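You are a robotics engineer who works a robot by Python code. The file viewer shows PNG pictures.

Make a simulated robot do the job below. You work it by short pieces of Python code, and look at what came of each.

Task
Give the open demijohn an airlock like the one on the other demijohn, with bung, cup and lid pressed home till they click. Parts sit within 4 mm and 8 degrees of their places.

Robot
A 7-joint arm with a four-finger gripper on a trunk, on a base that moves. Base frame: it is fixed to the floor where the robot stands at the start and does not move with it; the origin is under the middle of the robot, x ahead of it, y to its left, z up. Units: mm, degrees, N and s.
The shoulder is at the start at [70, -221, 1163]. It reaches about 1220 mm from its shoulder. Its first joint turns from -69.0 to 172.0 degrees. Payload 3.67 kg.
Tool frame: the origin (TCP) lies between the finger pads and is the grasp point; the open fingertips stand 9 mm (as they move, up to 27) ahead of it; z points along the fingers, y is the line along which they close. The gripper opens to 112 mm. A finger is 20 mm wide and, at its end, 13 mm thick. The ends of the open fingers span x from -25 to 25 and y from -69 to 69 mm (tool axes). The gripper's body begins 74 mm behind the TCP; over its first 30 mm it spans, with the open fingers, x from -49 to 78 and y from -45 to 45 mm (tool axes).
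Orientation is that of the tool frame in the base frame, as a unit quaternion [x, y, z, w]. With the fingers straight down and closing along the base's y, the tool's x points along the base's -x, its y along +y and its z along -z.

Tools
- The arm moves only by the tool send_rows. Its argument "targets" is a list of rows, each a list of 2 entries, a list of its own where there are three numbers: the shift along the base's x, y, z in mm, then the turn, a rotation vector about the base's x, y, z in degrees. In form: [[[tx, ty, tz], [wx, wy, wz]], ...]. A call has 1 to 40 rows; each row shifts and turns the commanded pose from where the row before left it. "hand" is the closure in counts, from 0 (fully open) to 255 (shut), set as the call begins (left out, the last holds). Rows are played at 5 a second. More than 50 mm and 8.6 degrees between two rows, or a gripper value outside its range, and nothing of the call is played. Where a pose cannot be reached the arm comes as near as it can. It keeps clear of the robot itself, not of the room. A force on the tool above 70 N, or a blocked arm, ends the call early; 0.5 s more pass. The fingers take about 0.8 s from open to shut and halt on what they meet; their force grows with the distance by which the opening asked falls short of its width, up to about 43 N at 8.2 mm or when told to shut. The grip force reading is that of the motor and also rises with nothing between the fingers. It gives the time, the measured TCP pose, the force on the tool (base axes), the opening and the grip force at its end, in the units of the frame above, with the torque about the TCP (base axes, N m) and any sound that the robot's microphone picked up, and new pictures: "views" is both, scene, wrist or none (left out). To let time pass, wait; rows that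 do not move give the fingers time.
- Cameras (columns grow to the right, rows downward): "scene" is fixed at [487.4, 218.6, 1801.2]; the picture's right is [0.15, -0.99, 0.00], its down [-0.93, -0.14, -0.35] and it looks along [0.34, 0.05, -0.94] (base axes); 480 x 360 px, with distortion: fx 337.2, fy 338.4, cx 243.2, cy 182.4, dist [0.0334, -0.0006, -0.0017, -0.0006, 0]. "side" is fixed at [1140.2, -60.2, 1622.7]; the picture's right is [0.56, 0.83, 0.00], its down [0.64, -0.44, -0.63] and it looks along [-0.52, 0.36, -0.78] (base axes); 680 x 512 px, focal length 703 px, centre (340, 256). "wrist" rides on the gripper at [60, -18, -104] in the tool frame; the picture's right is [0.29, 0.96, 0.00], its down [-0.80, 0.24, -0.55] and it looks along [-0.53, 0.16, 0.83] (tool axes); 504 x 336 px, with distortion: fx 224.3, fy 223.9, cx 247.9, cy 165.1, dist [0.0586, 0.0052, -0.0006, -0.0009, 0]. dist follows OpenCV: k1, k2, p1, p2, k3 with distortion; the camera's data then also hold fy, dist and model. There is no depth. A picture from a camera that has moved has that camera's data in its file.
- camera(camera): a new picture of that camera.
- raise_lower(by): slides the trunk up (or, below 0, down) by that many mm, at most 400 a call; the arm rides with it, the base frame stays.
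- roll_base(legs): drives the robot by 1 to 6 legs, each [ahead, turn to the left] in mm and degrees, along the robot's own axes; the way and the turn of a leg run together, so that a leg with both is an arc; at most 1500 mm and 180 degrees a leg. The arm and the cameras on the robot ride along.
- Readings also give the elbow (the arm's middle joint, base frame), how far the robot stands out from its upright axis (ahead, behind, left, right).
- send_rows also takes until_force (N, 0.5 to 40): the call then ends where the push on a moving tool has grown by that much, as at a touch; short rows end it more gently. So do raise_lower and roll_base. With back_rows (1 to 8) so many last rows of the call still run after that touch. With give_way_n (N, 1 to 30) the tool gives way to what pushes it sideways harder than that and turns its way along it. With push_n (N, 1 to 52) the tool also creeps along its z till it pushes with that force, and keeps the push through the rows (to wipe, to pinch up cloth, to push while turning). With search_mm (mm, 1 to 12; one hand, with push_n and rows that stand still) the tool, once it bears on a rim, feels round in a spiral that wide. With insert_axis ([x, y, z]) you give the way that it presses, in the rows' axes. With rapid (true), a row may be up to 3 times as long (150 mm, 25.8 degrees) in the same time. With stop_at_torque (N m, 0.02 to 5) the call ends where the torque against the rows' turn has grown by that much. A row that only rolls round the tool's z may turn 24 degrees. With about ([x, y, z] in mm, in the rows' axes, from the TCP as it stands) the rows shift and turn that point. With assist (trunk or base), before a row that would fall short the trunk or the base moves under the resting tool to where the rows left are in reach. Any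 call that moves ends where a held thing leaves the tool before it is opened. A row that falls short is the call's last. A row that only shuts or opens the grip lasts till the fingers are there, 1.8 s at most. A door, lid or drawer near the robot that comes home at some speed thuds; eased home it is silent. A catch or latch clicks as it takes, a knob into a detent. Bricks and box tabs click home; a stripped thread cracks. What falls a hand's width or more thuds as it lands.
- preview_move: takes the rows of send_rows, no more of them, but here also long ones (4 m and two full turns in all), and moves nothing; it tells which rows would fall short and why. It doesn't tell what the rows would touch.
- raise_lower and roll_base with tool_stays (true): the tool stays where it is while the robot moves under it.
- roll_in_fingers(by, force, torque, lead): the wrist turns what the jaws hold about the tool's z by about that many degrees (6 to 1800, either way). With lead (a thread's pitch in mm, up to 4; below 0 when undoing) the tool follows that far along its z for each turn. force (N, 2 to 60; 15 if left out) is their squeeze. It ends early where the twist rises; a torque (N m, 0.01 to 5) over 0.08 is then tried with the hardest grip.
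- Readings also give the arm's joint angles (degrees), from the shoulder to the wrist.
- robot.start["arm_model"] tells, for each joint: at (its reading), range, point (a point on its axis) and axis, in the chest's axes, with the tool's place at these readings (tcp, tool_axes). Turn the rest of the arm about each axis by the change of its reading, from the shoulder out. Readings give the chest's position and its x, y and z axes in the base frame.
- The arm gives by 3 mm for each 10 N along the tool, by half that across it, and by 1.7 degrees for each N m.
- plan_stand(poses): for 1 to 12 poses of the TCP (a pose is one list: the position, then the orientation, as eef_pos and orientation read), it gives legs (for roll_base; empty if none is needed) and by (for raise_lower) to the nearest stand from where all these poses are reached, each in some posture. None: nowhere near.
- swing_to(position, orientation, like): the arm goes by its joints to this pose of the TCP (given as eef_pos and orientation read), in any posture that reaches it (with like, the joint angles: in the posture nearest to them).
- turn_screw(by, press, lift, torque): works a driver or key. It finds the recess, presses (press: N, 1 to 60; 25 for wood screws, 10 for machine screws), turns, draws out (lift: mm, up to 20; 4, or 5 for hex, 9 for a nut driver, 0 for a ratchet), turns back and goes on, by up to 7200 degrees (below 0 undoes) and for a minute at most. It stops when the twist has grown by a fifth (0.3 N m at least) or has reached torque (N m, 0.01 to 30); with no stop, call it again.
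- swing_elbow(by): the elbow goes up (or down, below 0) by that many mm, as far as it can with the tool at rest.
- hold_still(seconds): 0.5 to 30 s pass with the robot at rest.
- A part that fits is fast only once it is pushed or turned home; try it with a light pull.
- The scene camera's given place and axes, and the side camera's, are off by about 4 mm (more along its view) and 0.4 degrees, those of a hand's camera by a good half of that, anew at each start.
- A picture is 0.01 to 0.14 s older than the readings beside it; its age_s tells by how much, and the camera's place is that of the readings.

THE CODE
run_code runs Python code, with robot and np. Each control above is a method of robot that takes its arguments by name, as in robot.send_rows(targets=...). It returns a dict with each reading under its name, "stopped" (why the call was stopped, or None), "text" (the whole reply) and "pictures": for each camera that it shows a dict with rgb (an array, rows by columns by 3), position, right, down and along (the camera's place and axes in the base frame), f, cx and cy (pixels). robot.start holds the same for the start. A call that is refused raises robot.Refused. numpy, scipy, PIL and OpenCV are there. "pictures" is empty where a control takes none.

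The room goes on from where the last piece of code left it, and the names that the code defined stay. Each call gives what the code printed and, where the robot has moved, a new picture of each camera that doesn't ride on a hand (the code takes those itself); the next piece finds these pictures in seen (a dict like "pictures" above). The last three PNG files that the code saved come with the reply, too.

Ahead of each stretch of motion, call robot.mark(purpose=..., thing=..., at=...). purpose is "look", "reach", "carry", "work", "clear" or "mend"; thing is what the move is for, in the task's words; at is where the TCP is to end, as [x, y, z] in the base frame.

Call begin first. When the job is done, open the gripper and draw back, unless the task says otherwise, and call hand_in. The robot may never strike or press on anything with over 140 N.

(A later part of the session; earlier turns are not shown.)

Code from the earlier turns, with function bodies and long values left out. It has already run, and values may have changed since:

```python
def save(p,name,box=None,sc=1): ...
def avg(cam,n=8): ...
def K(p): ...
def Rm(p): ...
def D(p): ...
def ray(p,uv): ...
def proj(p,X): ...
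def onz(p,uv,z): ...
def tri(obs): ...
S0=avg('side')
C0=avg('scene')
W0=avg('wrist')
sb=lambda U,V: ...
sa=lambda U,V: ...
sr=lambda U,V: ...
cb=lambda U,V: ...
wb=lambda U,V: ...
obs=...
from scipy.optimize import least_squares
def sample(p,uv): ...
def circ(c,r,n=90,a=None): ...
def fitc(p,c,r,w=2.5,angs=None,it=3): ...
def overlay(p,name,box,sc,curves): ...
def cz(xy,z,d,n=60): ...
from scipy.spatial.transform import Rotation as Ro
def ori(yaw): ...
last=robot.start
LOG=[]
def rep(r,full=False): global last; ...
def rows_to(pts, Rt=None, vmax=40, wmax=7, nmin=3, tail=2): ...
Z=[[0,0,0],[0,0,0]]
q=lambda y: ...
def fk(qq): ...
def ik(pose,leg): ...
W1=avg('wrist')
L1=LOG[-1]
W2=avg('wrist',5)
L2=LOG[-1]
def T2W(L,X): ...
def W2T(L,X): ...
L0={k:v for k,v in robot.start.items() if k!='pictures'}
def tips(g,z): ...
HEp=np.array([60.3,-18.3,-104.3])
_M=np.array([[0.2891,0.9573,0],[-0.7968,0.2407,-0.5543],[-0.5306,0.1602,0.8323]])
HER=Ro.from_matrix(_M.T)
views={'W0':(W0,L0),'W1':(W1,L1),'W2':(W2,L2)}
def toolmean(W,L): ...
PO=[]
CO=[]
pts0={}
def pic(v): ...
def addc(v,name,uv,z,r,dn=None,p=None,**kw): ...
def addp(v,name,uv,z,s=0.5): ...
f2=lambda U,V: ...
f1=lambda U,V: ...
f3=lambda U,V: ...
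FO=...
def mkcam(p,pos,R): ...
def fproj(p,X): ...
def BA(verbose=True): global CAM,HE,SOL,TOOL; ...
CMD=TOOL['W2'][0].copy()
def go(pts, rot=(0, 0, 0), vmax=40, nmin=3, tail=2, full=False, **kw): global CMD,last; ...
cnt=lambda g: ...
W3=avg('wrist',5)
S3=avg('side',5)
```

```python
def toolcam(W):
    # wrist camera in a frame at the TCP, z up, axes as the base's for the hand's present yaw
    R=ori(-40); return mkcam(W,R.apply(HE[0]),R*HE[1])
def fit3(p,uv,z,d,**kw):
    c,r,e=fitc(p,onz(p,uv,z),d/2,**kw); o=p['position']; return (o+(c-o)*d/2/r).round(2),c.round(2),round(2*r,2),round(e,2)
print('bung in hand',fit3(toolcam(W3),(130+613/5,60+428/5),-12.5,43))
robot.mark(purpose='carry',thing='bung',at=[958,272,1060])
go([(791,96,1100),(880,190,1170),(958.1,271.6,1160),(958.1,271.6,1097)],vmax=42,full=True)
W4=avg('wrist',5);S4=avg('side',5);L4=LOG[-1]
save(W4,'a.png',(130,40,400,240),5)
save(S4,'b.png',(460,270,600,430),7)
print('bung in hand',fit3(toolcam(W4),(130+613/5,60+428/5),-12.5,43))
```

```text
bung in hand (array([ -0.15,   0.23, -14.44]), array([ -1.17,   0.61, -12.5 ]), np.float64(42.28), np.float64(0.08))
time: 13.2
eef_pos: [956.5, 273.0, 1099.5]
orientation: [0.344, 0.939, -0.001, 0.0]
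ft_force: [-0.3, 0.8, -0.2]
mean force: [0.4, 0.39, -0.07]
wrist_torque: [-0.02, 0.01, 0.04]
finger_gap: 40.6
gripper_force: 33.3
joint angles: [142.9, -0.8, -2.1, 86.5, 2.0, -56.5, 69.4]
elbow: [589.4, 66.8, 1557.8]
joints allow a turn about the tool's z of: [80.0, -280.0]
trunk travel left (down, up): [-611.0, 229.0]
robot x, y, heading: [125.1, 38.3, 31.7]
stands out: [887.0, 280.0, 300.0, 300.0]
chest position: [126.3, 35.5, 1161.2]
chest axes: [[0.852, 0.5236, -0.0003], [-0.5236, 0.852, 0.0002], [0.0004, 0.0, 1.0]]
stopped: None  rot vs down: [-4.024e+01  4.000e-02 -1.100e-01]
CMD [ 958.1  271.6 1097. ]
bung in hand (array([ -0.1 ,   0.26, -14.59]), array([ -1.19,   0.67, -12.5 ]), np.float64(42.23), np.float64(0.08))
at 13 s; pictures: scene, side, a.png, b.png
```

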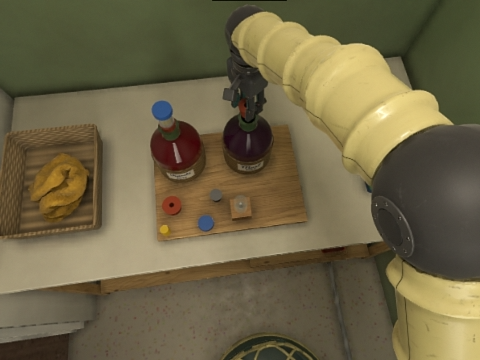

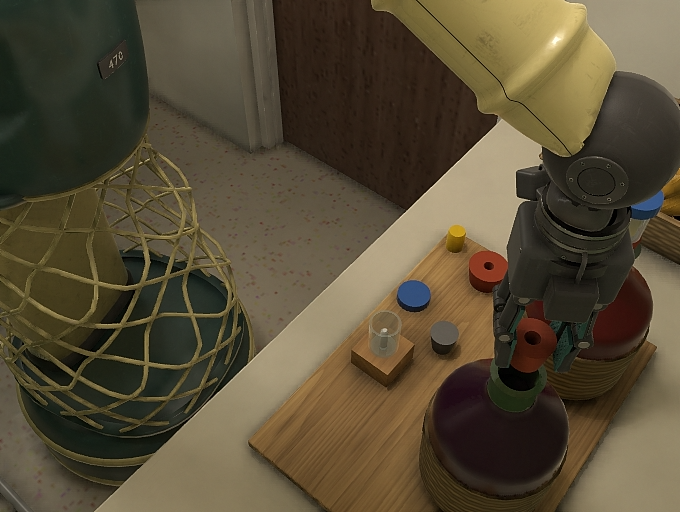

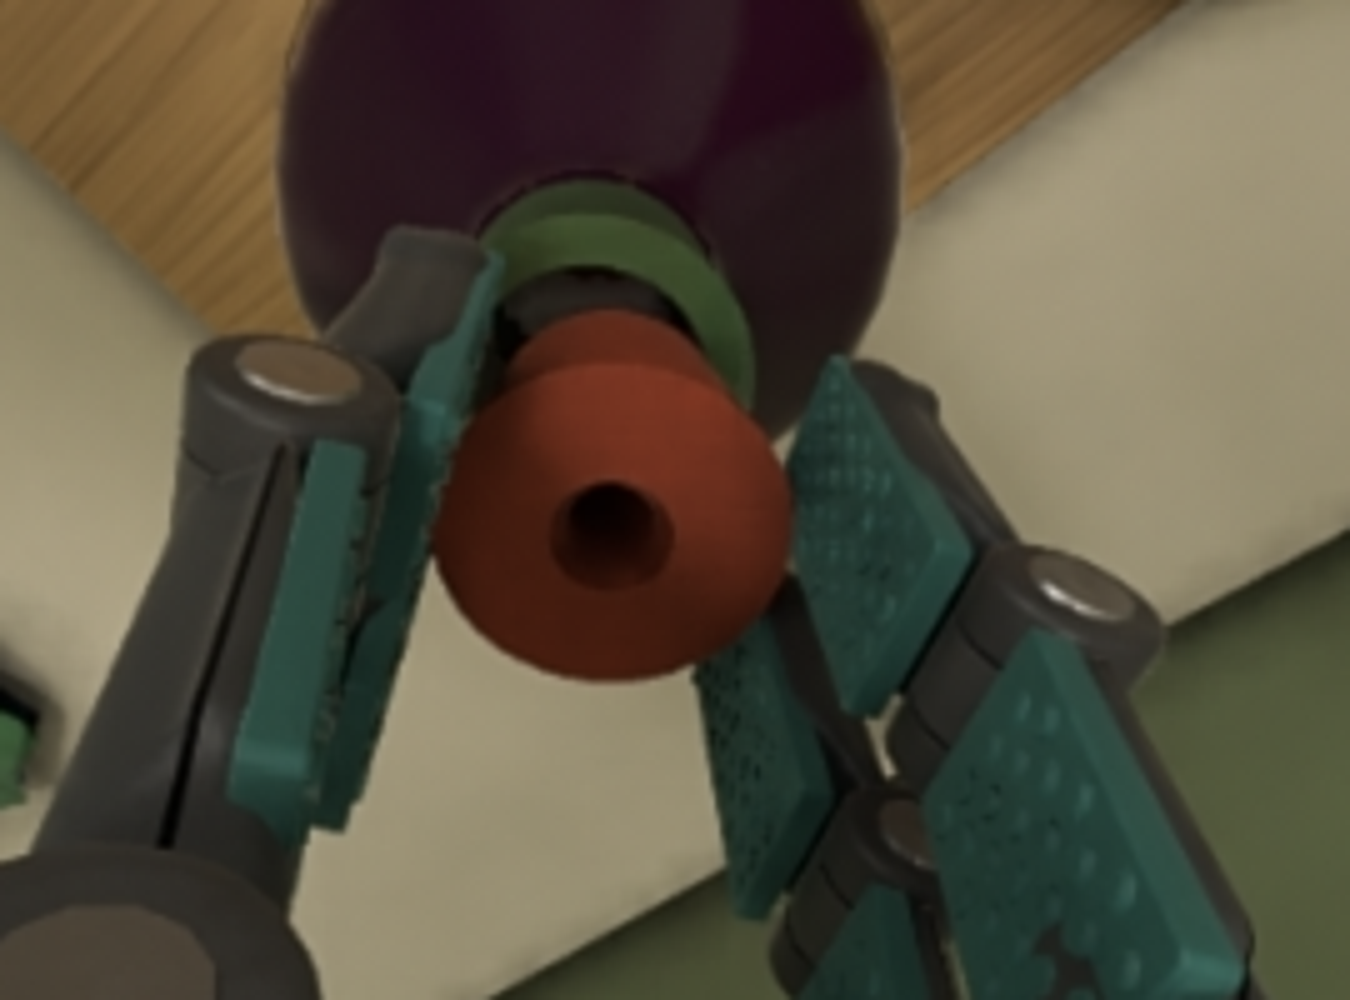

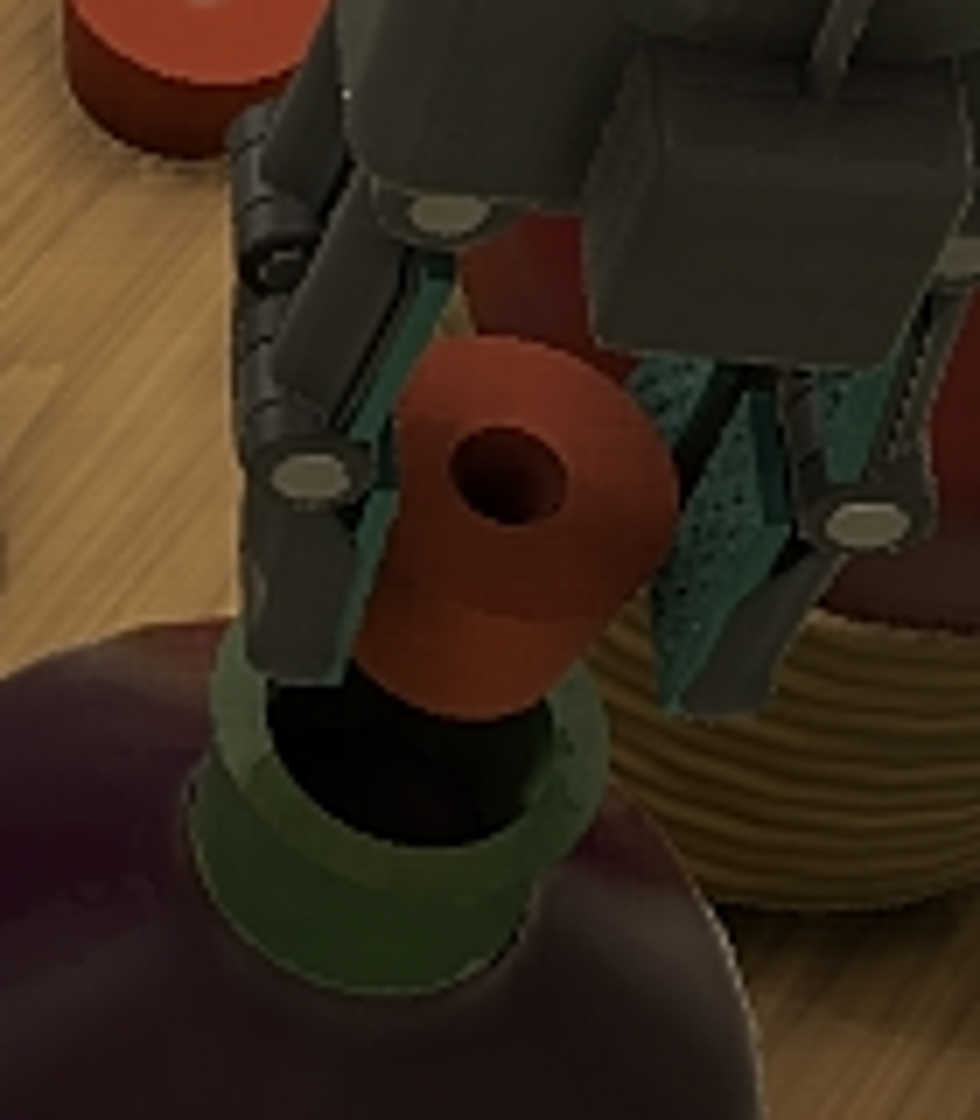

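```python
from scipy.ndimage import gaussian_filter1d as gf
def edges(p,c,r,angs,w=2.5):
    px=np.linalg.norm(np.array(c)-p['position'])/p['f'];out=[]
    for a in np.radians(angs):
        rr=np.linspace(r-w,r+w,81);X=np.stack([c[0]+rr*np.cos(a),c[1]+rr*np.sin(a),np.full(81,c[2])],1)
        uv=proj(p,X);gr=np.linalg.norm(gf(sample(p,uv),max(1,0.5*px/(2*w/80)),axis=0,order=1,mode='nearest'),axis=1)
        out.append(uv[np.argmax(gr)])
    return np.array(out)
def withcam(p,v): q=dict(CAM[v]);q['rgb']=p['rgb'];return q
def wcam(W,L):
    t,R=toolmean(W,L);return mkcam(W,t+R.apply(HE[0]),R*HE[1])
def arcfit(p,uvs,z,d):
    Xs=np.array([onz(p,u,z) for u in uvs]);o=Xs.mean(0)[:2]
    f=least_squares(lambda q:np.hypot(Xs[:,0]-q[0],Xs[:,1]-q[1])-d/2,ARC0[:2],loss='soft_l1',f_scale=.15);return f.x.round(2),np.median(np.abs(f.fun)).round(2)
w=wcam(W4,L4);s_=withcam(S4,'S');print('tool',toolmean(W4,L4)[0].round(2))
ARC0=NK=SOL['p_neck']
e1=edges(w,NK,27.1,np.arange(65,200,4));e2=edges(w,NK,19.6,np.arange(110,200,4))
for z in(1025,1026.5,1028): print(z,arcfit(w,e1,z,54.17),arcfit(w,e2,z,39.2),onz(s_,(518.49,372.78),z).round(2))
b=fit3(w,(130+613/5,60+428/5),1084,43);print('bung w',b)
hb=fitc(s_,onz(s_,(460+508/7,270+475/7),1084),7.2,w=1.5);print('hole side',hb)
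print(tri([(w,proj(w,b[0])[0]),(s_,proj(s_,hb[0])[0])]))
overlay(w,'a.png',(200,60,310,190),9,[cz(NK,NK[2],54.17),cz(NK,NK[2],39.2),cz(b[0],b[0][2]-34,31.5)])
overlay(s_,'b.png',(480,305,570,420),10,[cz(hb[0],1084,43),cz(hb[0],1050,31.5)])
```

```text
tool [ 956.47  272.61 1098.62]
1025 (array([957.45, 269.49]), np.float64(0.47)) (array([959.63, 269.43]), np.float64(0.24)) [ 957.59  272.46 1025.  ]
1026.5 (array([957.1 , 269.47]), np.float64(0.4)) (array([959.24, 269.57]), np.float64(0.23)) [ 958.05  271.63 1026.5 ]
1028 (array([956.67, 269.45]), np.float64(0.35)) (array([958.84, 269.71]), np.float64(0.21)) [ 958.51  270.79 1028.  ]
bung w (array([ 956.34,  272.85, 1084.1 ]), array([ 956.39,  272.83, 1084.  ]), np.float64(43.04), np.float64(0.08))
hole side (array([ 956.71220879,  274.9751549 , 1084.        ]), np.float64(7.4044920860766075), np.float64(0.10455244072797143))
(array([ 956.53821582,  273.61218208, 1085.01990677]), [array([1.3, 0.6]), array([-1., -0.])])
at 13 s; pictures: a.png, b.png
```

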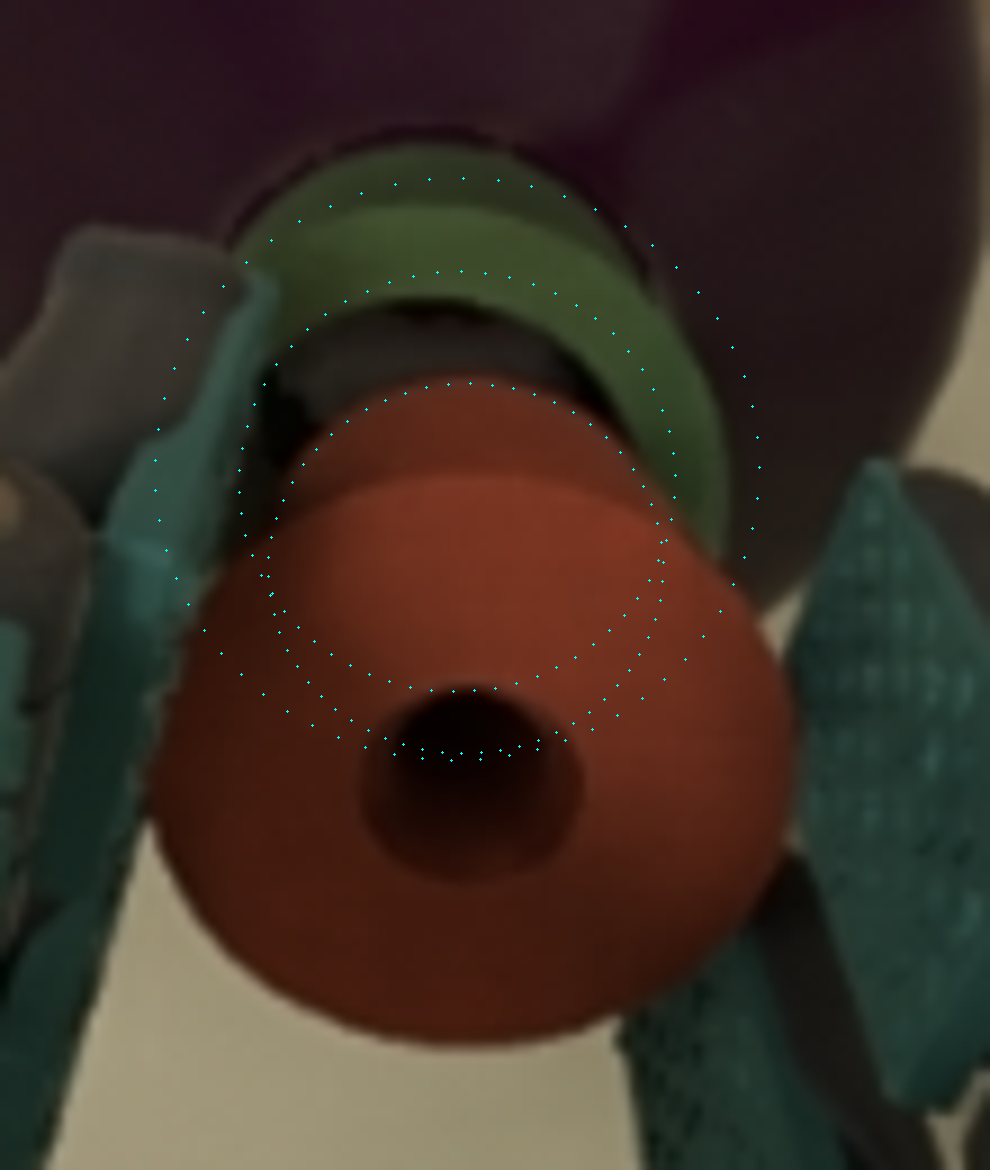

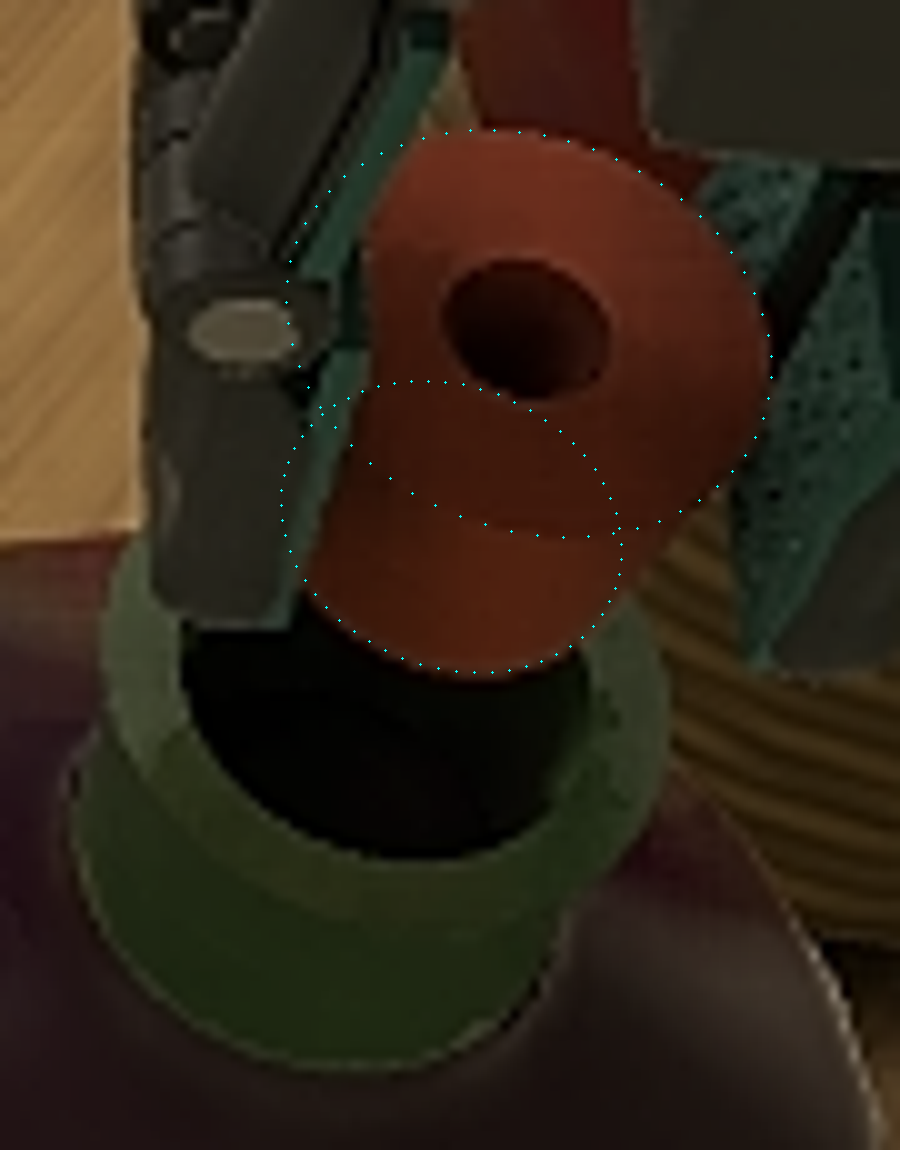

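```python
c=np.array([959.2,269,1026.5])
e1=edges(w,c,27.1,np.arange(65,200,4),w=1.8);e2=edges(w,c,19.6,np.arange(110,200,4),w=1.8)
print(arcfit(w,e1,1026.5,54.17),arcfit(w,e2,1026.5,39.2))
robot.mark(purpose='carry',thing='bung',at=[958.5,269.5,1061])
t=CMD+[1.9,-3.8,0]
go([t+[0,0,-8],t+[0,0,-24]],vmax=12,tail=0)
r=rep(robot.send_rows(targets=[[[0,0,-1.5],[0,0,0]]]*12,until_force=5))
W5=avg('wrist',3);S5=avg('side',3);L5=LOG[-1]
save(W5,'a.png',(130,40,400,240),4)
save(S5,'b.png',(460,290,600,430),7)
print('bung in hand',fit3(toolcam(W5),(130+613/5,60+428/5),-14.5,43))
```

```text
(array([959.12, 268.51]), np.float64(0.06)) (array([959.01, 268.31]), np.float64(0.06))
time: 14.9
eef_pos: [959.6, 268.2, 1076.3]
orientation: [0.344, 0.939, -0.001, 0.0]
ft_force: [-0.3, 0.0, 0.7]
wrist_torque: [-0.02, -0.02, 0.01]
finger_gap: 40.6
gripper_force: 33.4
joints allow a turn about the tool's z of: [90.0, -280.0]
stopped: None  rot vs down: [-4.024e+01  4.000e-02 -1.100e-01]
CMD [ 960.   267.8 1073. ]
time: 16.6
eef_pos: [959.3, 268.3, 1070.6]
orientation: [0.344, 0.939, -0.001, 0.0]
ft_force: [-0.9, 0.2, 0.1]
wrist_torque: [0.02, 0.02, -0.01]
finger_gap: 40.6
gripper_force: 33.3
joints allow a turn about the tool's z of: [80.0, -280.0]
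stopped in row 6: the force on the tool changed by as much as was asked; the commanded pose now lies on the row's line, as far along as the tool got
stopped: stopped in row 6: the force on the tool changed by as much as was asked; the commanded pose now lies on the row's line, as far along as the tool got  rot vs down: [-4.024e+01  4.000e-02 -1.100e-01]
bung in hand (array([ -0.17,   0.27, -14.54]), array([ -0.19,   0.28, -14.5 ]), np.float64(42.99), np.float64(0.09))
at 17 s; pictures: scene, side, a.png, b.png
```

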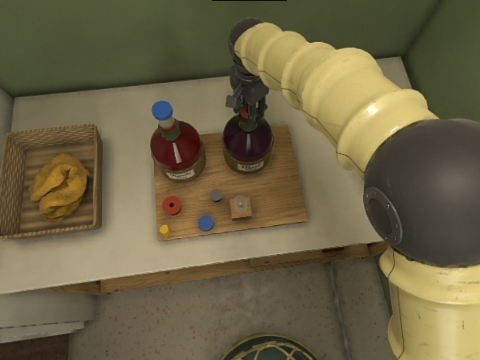

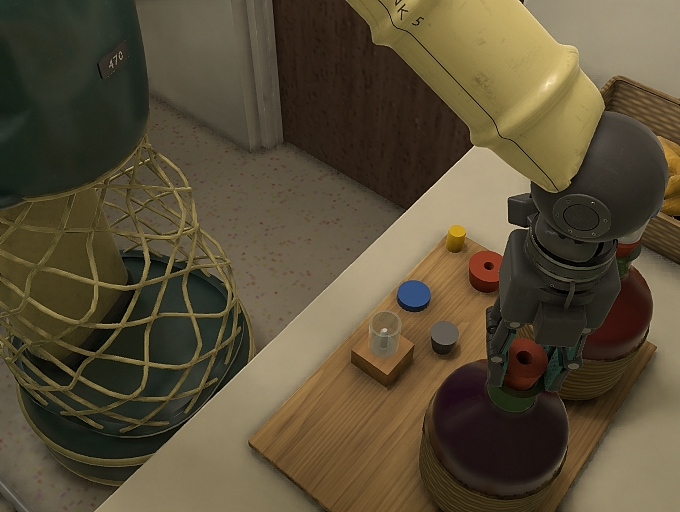

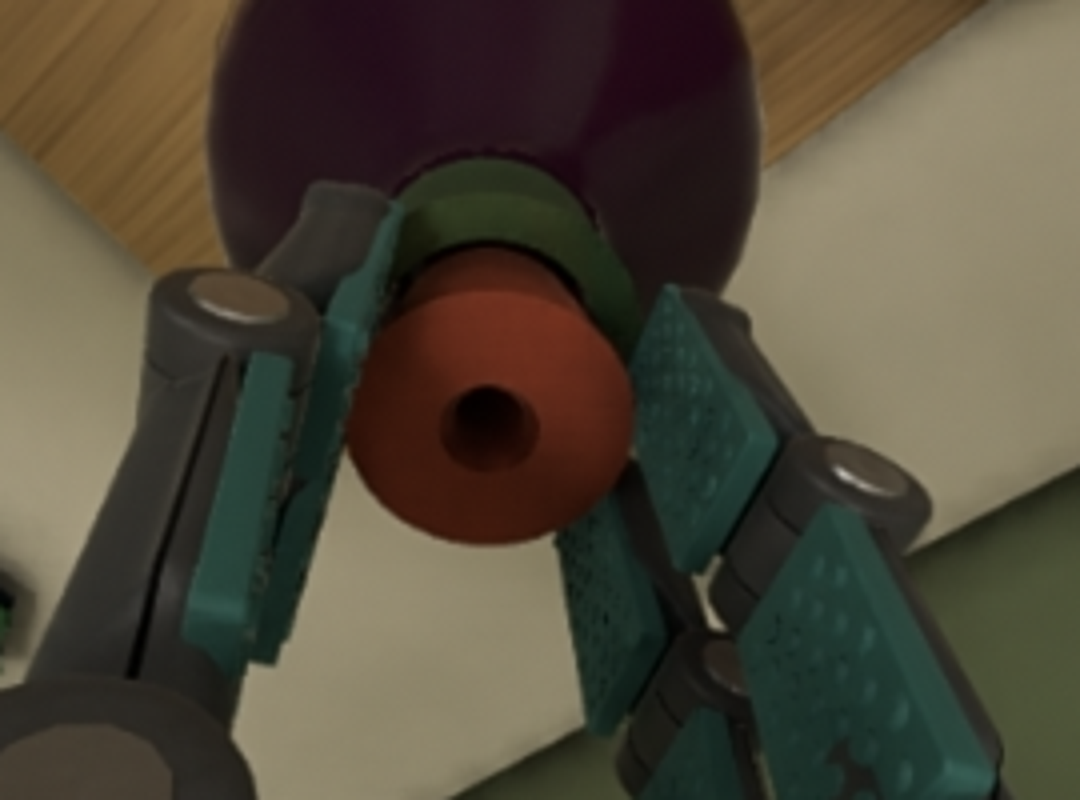

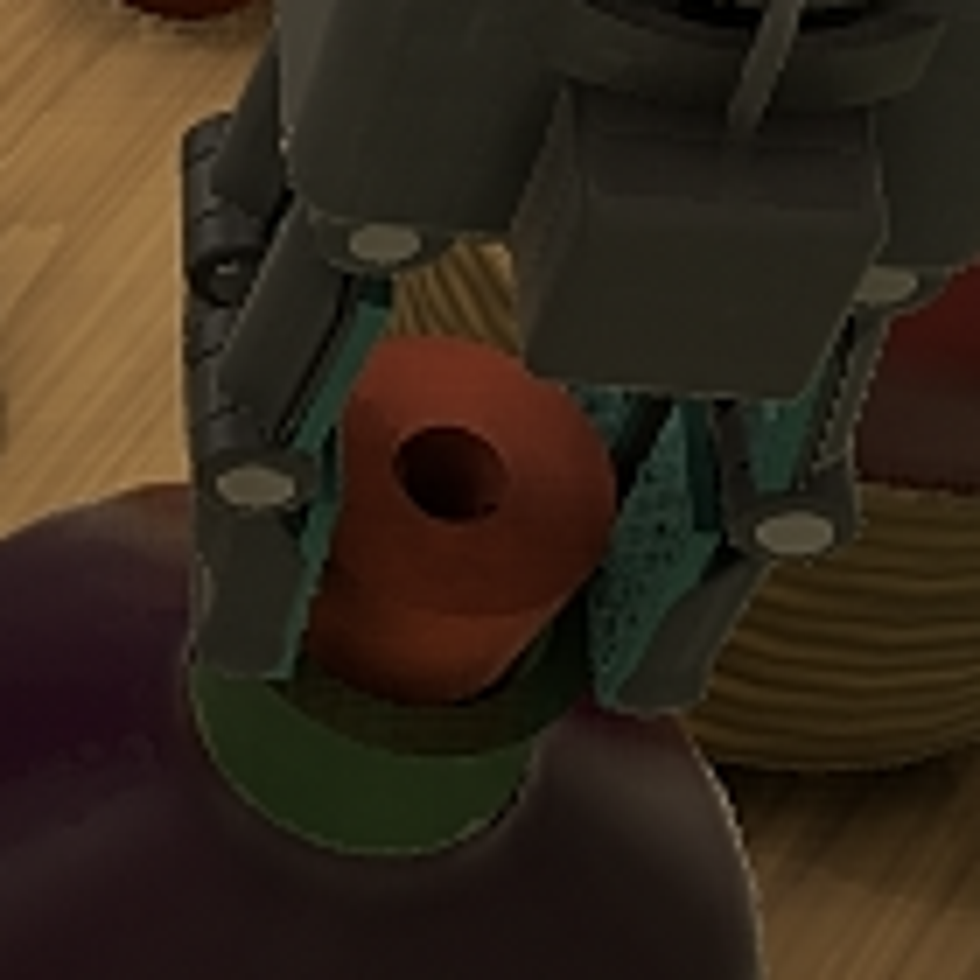

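```python
w=wcam(W5,L5);s_=withcam(S5,'S');tm=toolmean(W5,L5)[0];print('tool',tm.round(2))
e2=edges(w,c,19.6,np.arange(110,200,4),w=1.2);e1=edges(w,c,27.1,np.arange(85,190,4),w=1.8)
print('neck by wrist',arcfit(w,e1,1026.5,54.17),arcfit(w,e2,1026.5,39.2))
print('hole side',fitc(s_,onz(s_,(460+450/7,290+473/7),1055.3),7.3,w=1.5))
robot.mark(purpose='work',thing='bung',at=[959,268.5,1061])
r=rep(robot.send_rows(targets=[[[0,0,-1.5],[0,0,0]]]*13+[Z]*2,until_force=35,hand=cnt(28)))
W6=avg('wrist',3);S6=avg('side',3);L6=LOG[-1]
save(W6,'a.png',(130,40,400,240),4)
save(S6,'b.png',(460,290,600,430),7)
print('bung in hand',fit3(toolcam(W6),(130+613/5,60+428/5),-14.5,43))
```

```text
tool [ 958.42  268.46 1070.28]
neck by wrist (array([958.76, 268.74]), np.float64(0.13)) (array([958.67, 268.53]), np.float64(0.04))
hole side (array([ 958.31256809,  271.30484689, 1055.3       ]), np.float64(7.304586638058784), np.float64(0.14901107118717505))
time: 19.7
eef_pos: [958.9, 267.9, 1057.7]
orientation: [0.344, 0.939, 0.0, 0.001]
ft_force: [-1.6, -0.8, 14.2]
mean force: [-1.0, 0.25, 13.45]
wrist_torque: [-0.01, 0.07, -0.01]
finger_gap: 40.6
gripper_force: 42.9
joints allow a turn about the tool's z of: [90.0, -280.0]
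heard: snap
stopped: None  rot vs down: [-4.024e+01 -1.100e-01 -4.000e-02]
bung in hand (array([ -0.18,   0.27, -14.51]), array([ -0.18,   0.27, -14.5 ]), np.float64(43.0), np.float64(0.09))
at 20 s; pictures: scene, side, a.png, b.png
```

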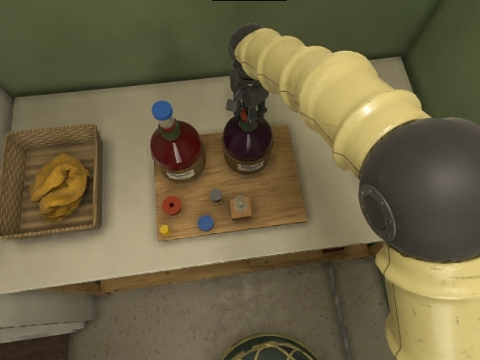

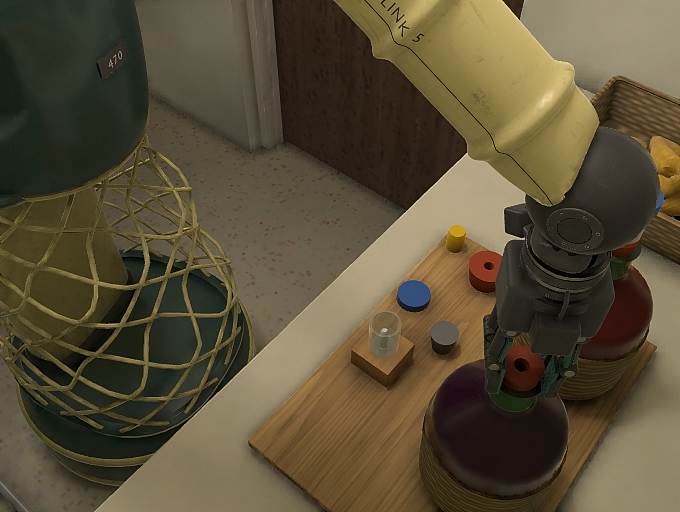

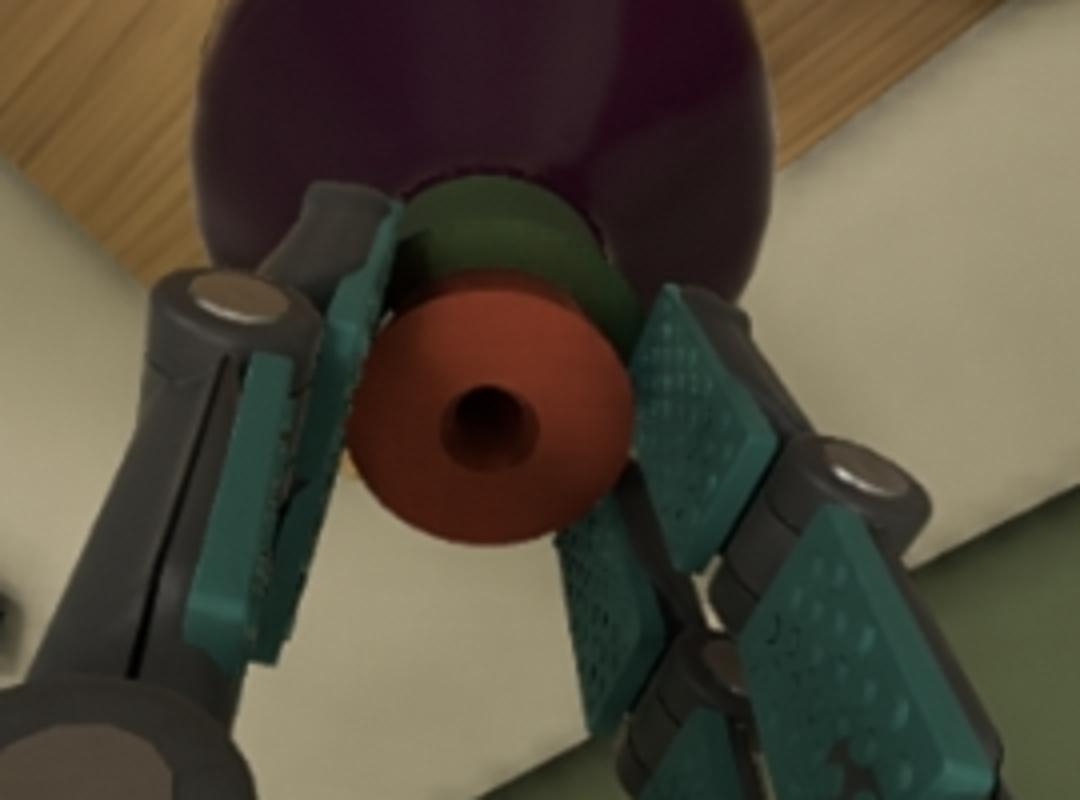

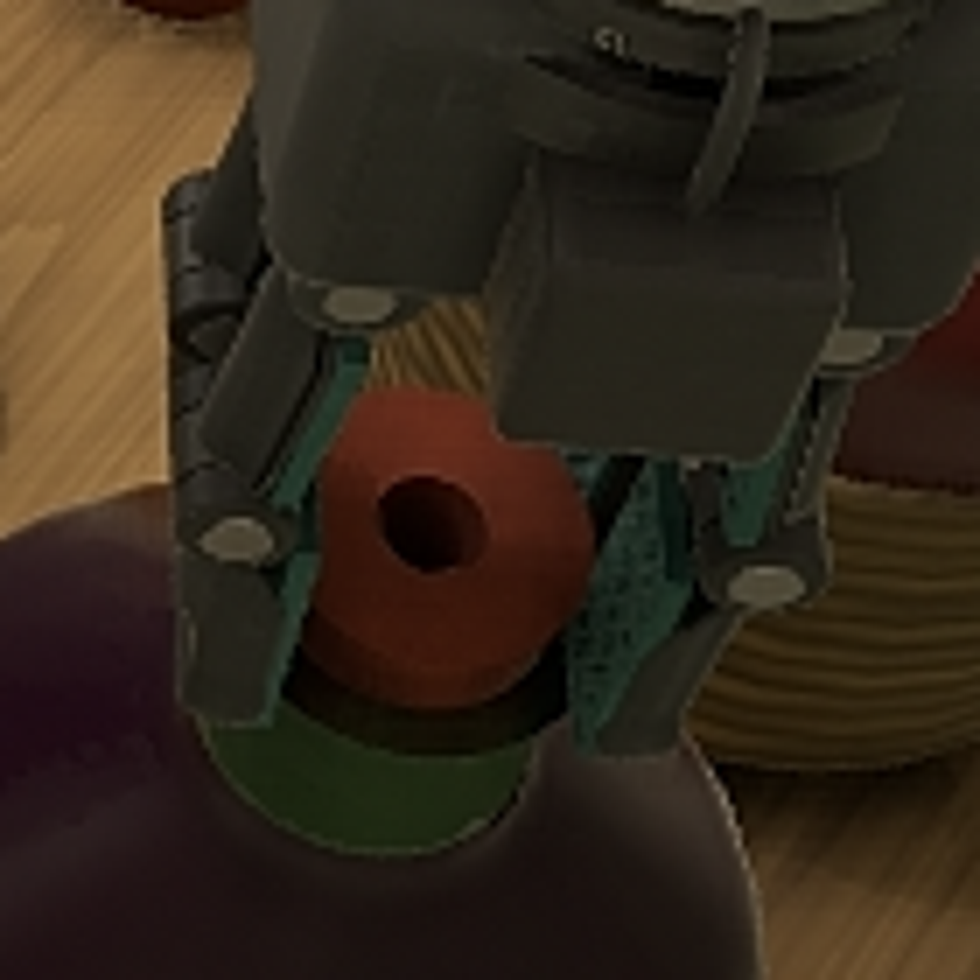

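```python
robot.mark(purpose='work',thing='bung',at=[959,268,1060])
r=rep(robot.send_rows(targets=[[[0,0,2.4],[0,0,0]]]*3+[Z]*3))
W7=avg('wrist',3);S7=avg('side',3);L7=LOG[-1]
print('bung in hand',fit3(toolcam(W7),(130+613/5,60+428/5),-14.5,43))
for S in (S6,S7):
    s_=withcam(S,'S');print('hole side',fitc(s_,onz(s_,(460+432/7,290+523/7),1043),7.3,w=1.5))
```

```text
time: 21.0
eef_pos: [958.9, 267.9, 1057.7]
orientation: [0.344, 0.939, 0.0, 0.001]
ft_force: [-1.2, -0.2, 0.2]
mean force: [-1.41, 0.12, 0.15]
wrist_torque: [0.02, -0.06, 0.01]
finger_gap: 40.6
gripper_force: 42.6
joints allow a turn about the tool's z of: [90.0, -280.0]
stopped: None  rot vs down: [-4.024e+01 -1.100e-01 -4.000e-02]
bung in hand (array([ -0.19,   0.27, -14.49]), array([ -0.18,   0.27, -14.5 ]), np.float64(43.0), np.float64(0.09))
hole side (array([ 958.62063548,  270.93222196, 1043.        ]), np.float64(7.285033355594421), np.float64(0.152539065691212))
hole side (array([ 958.57336744,  270.96790074, 1043.        ]), np.float64(7.255792885684111), np.float64(0.1755785420850926))
at 21 s; pictures: scene, side
```

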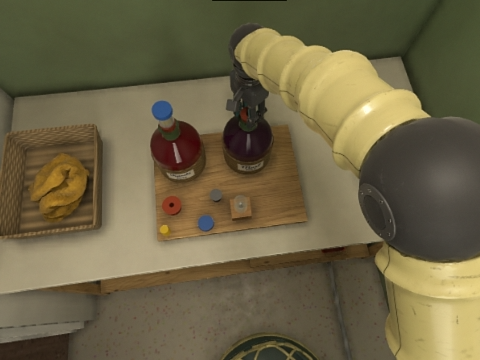

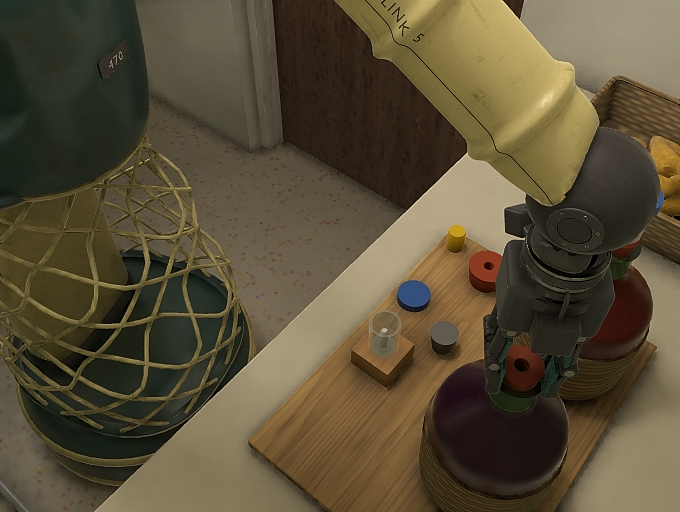

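```python
r=rep(robot.send_rows(targets=[[[0,0,1.3],[0,0,0]]]*2+[Z]*3))
S=avg('side',3);s_=withcam(S,'S');print('hole side',fitc(s_,onz(s_,(460+432/7,290+523/7),1043),7.3,w=1.5))
```

```text
time: 22.1
eef_pos: [959.1, 267.9, 1057.8]
orientation: [0.343, 0.939, -0.002, -0.001]
ft_force: [-2.8, 0.7, -7.1]
mean force: [-2.39, 0.58, -6.83]
wrist_torque: [0.03, 0.02, 0.0]
finger_gap: 40.6
gripper_force: 42.3
joints allow a turn about the tool's z of: [90.0, -280.0]
stopped: None  rot vs down: [-40.13   0.19  -0.18]
hole side (array([ 958.68573989,  270.98023061, 1043.        ]), np.float64(7.269200310198488), np.float64(0.14773215038835463))
at 22 s; pictures: scene, side
```

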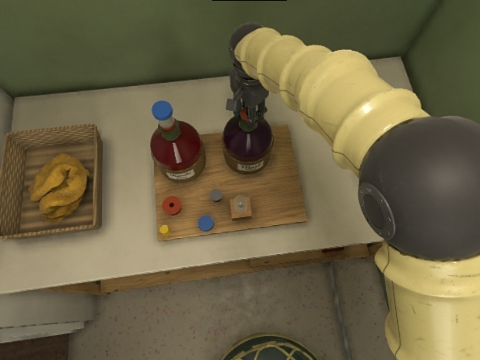

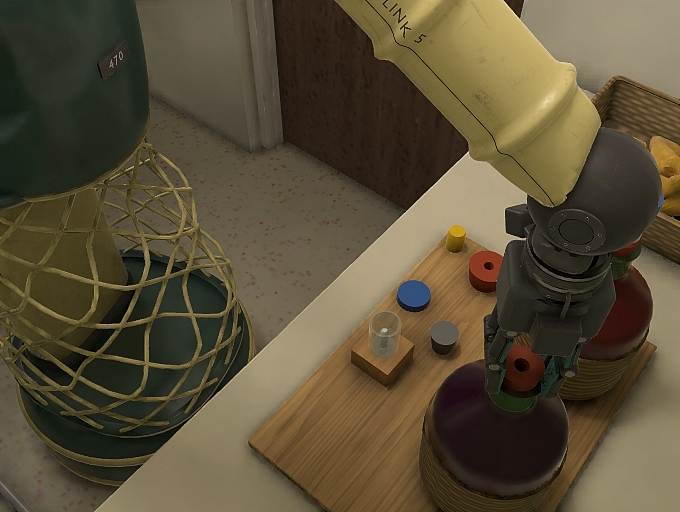

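```python
CMD=np.array([959.6,268.2,1059.5])
robot.mark(purpose='clear',thing='bung',at=[959,268,1100])
rep(robot.send_rows(targets=[[[0,0,-1],[0,0,0]],Z],hand=105));CMD[2]-=1
robot.mark(purpose='reach',thing='cup',at=[768,262,880])
go([(959.6,268.2,1160),(900,266,1170),(768,262,1120),(768,262,1000),(768,262,930)],vmax=42,full=True)
W8=avg('wrist',6);S8=avg('side',6);L8=LOG[-1]
save(W8,'a.png',(150,40,370,220),6)
save(S8,'b.png',(320,270,570,430),5)
```

```text
time: 23.8
eef_pos: [959.0, 268.0, 1058.5]
orientation: [0.343, 0.939, -0.001, 0.0]
ft_force: [-0.7, -0.3, 0.8]
wrist_torque: [0.03, 0.0, -0.01]
finger_gap: 65.4
gripper_force: 0.1
joints allow a turn about the tool's z of: [90.0, -280.0]
stopped: None  rot vs down: [-4.013e+01  4.000e-02 -1.100e-01]
time: 27.1
eef_pos: [770.4, 262.0, 929.6]
orientation: [0.343, 0.939, -0.002, -0.001]
ft_force: [0.3, -0.7, -0.3]
mean force: [-0.18, 0.05, 0.14]
wrist_torque: [0.01, 0.01, -0.03]
finger_gap: 65.4
gripper_force: 0.0
joint angles: [143.4, -7.7, 3.6, 114.6, 8.3, -28.8, 71.9]
elbow: [549.7, 120.5, 1553.7]
joints allow a turn about the tool's z of: [40.0, -310.0]
trunk travel left (down, up): [-611.0, 229.0]
robot x, y, heading: [125.1, 38.3, 31.7]
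stands out: [726.0, 280.0, 300.0, 300.0]
chest position: [125.6, 36.9, 1162.9]
chest axes: [[0.852, 0.5235, -0.0003], [-0.5235, 0.852, 0.0002], [0.0004, 0.0, 1.0]]
stopped: None  rot vs down: [-40.13   0.19  -0.18]
CMD [768. 262. 930.]
at 27 s; pictures: scene, side, a.png, b.png
```

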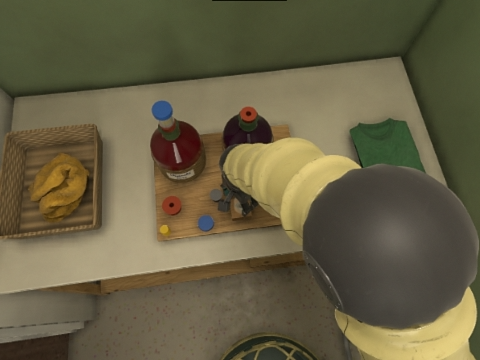

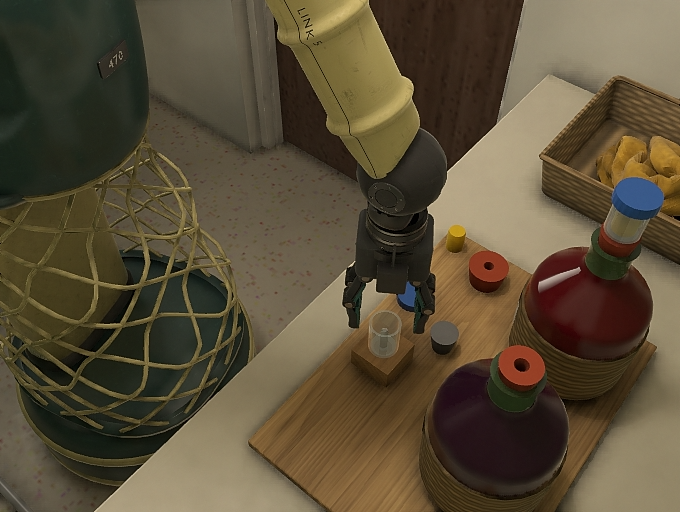

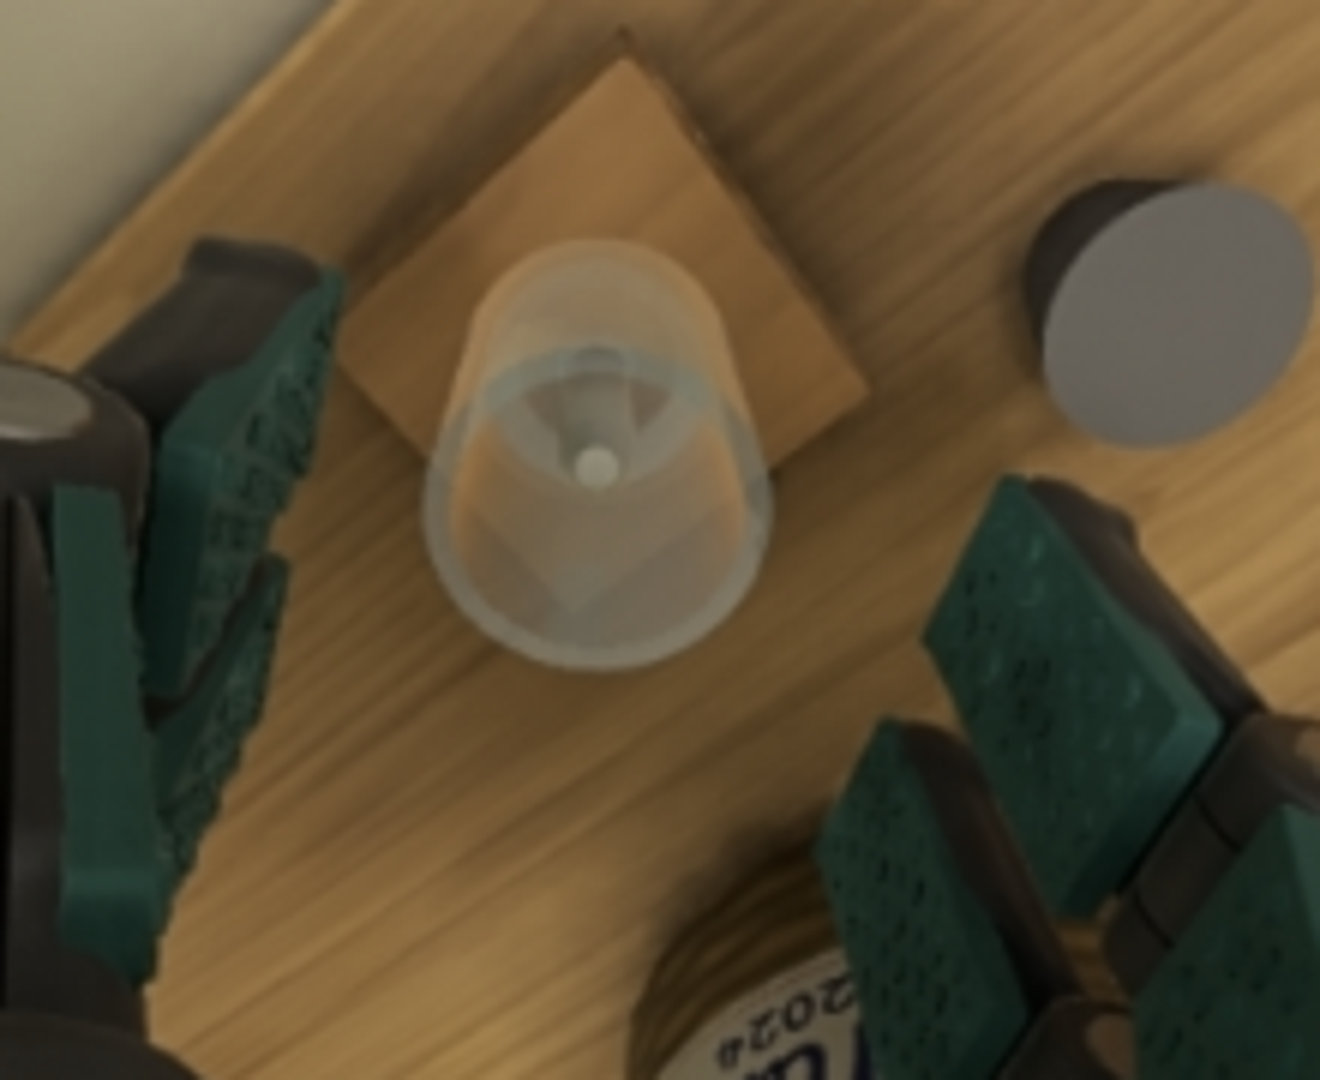

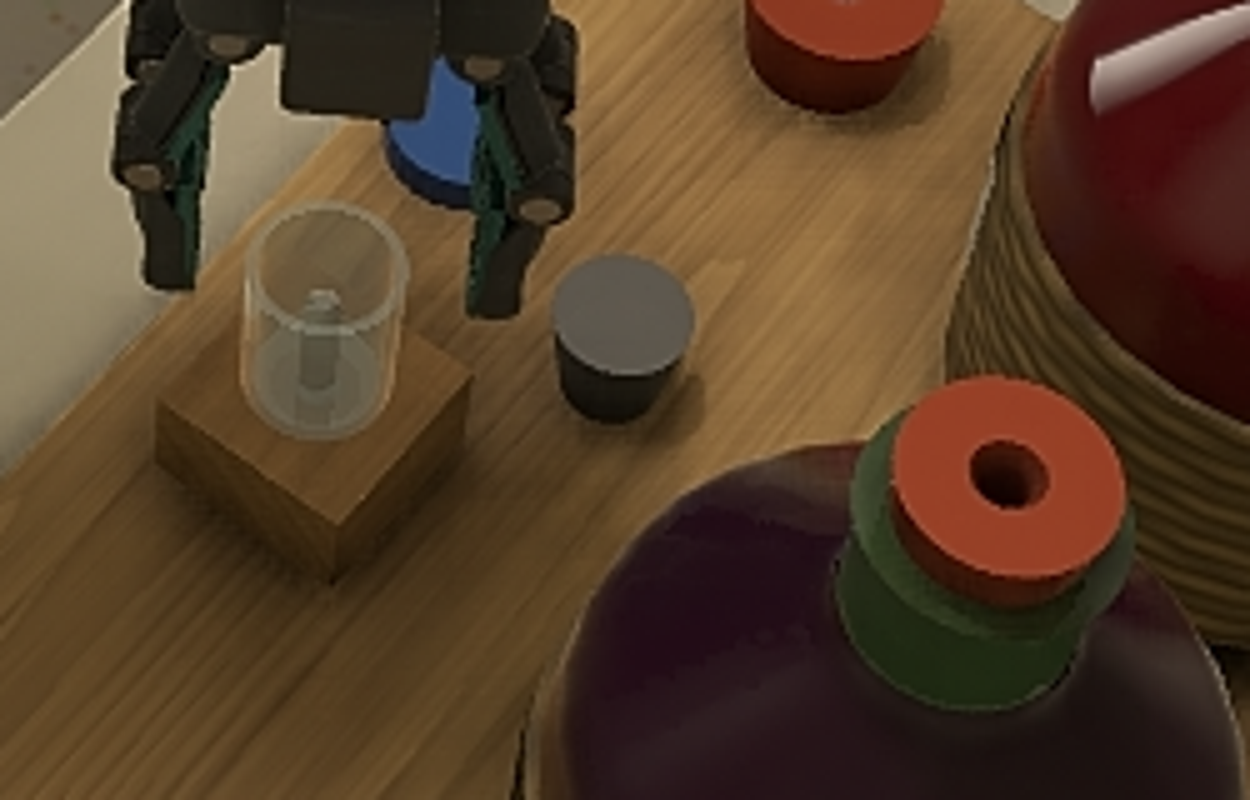

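```python
views['W8']=(W8,L8)
w=wcam(W8,L8);s_=withcam(S8,'S')
PO[:]=[o for o in PO if o[1]!='cuptop']
print(addc('W8','grey',(150+1180/6,40+315/6),826.4,19.1,p=w))
print(addc('W8','cuptop',(150+598/6,40+510/6),882,20,p=w,w=1.5))
print(addc('S','cuptop',(320+328/5,270+268/5),882,20,p=s_,w=1.2))
addp('W8','blk3',(150+870/6,40+395/6),826)
FO+=[('S','W8',65.6,-25,-1,np.array([320+193/5,270+289/5])),('S','W8',65.6,-25,1,np.array([320+467/5,270+315/5]))]
BA()
print(TOOL['W8'][0],SOL['p_cuptop']-TOOL['W8'][0])
s_=withcam(S8,'S')
print('own: neck',onz(s_,(518.49,372.78),1026.5), [fitc(s_,onz(s_,(320+1008/5,270+476/5),z),21.5)[0].round(2) for z in (1042,1044)])
# model: axis from lid, rim and bung top from their front arcs
ARC0=RL=SOL['p_reflid']
for nm,z0,d,an in(('rim',1026,54.17,np.r_[np.arange(180,250,4),np.arange(-30,15,4)]),('bung',1044,43,np.arange(200,290,4))):
    e=edges(s_,[RL[0],RL[1],z0],d/2,an,w=2)
    f=least_squares(lambda z:[np.linalg.norm((onz(s_,u,z[0])-RL)[:2])-d/2 for u in e],[z0],loss='soft_l1',f_scale=.2);print(nm,f.x,np.median(np.abs(f.fun)))
ct=SOL['p_cuptop'];d=SOL['d_cuptop'][0]
overlay(withcam(W8,'W8'),'a.png',(200,65,300,165),10,[cz(ct,ct[2],d),cz(ct,ct[2]-52,d),cz(ct,ct[2]-16,5)])
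overlay(s_,'b.png',(570,165,680,295),9,[cz(RL,RL[2],47.1),cz(RL,1026,54.2),cz(RL,1043,43)])
```

```text
(array([797.6, 342.5, 826.4]), np.float64(38.49), np.float64(0.07))
(array([769.3, 260.6, 882. ]), np.float64(41.45), np.float64(0.1))
(array([767.9, 262.9, 882. ]), np.float64(40.91), np.float64(0.24))
S [-0.36 -2.24 -0.38  0.01 -0.05  0.01] +- [2.6 1.8 2.4 0.1 0.2 0.1]
C [ 1.54 -1.99  1.09 -0.27 -0.19  0.14] +- [3.3 3.2 2.1 0.2 0.2 0.1]
H [ 1.78 -2.77  1.36  0.08 -0.08  0.05] +- [0.3 0.3 0.6 0.1 0.1 0.1]
W0 [ 0.15  0.06 -0.07 -0.01 -0.02  0.01] +- [0.5 0.5 0.5 0.1 0.1 0.1]
W1 [ 0.03  0.07  0.01  0.01 -0.01 -0.01] +- [0.5 0.5 0.5 0.1 0.1 0.1]
W2 [-0.21 -0.06  0.1   0.01  0.01  0.02] +- [0.5 0.4 0.5 0.1 0.1 0.1]
W8 [ 0.01  0.01 -0.05 -0.01  0.   -0.  ] +- [0.4 0.4 0.5 0.1 0.1 0.1]
p_bungS [791.49  94.5  828.91] +- [0.5 0.5 1. ]
p_bungL [745.31 467.13 827.66] +- [0.8 0.8 1.4]
p_grey [797.12 341.74 828.15] +- [0.6 0.5 1.1]
p_lid [711.75 359.16 806.76] +- [0.6 0.6 1.2]
p_bell [669.82 472.08 829.61] +- [0.7 0.8 1.4]
p_neck [ 958.47  269.24 1028.22] +- [0.8 0.8 1.4]
p_reflid [ 900.06  471.28 1106.55] +- [1.1 1.2 1.6]
p_pipe [768.15 261.03 867.3 ] +- [0.8 0.8 1.5]
p_blk1 [748.35 224.18 827.33] +- [0.7 0.7 1.3]
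p_blk2 [805.51 240.09 827.44] +- [0.6 0.7 1.2]
p_blk3 [789.11 297.43 827.92] +- [0.7 0.6 1.4]
p_cuptop [768.73 260.75 884.03] +- [0.5 0.4 0.9]
d_bungS [43.02] +- [0.3]
d_bungL [56.99] +- [0.4]
d_grey [38.18] +- [0.3]
d_lid [47.] +- [0.3]
d_bell [24.14] +- [0.4]
d_neck [54.03] +- [0.4]
d_cuptop [41.] +- [0.3]
t_65.6 [23.37] +- [0.7]
t_112.3 [8.63] +- [0.6]
rms 0.38702898119355034 max 1.4319008564563092
[769.18612662 262.18141514 928.90298882] [ -0.45331986  -1.43441629 -44.87245314]
own: neck [ 957.91311198  270.19528753 1026.5       ] [array([ 958.25,  269.83, 1042.  ]), array([ 958.88,  268.68, 1044.  ])]
rim [1027.36088893] 0.18056646091626227
bung [1045.17743026] 0.20343531972727646
at 27 s; pictures: a.png, b.png
```

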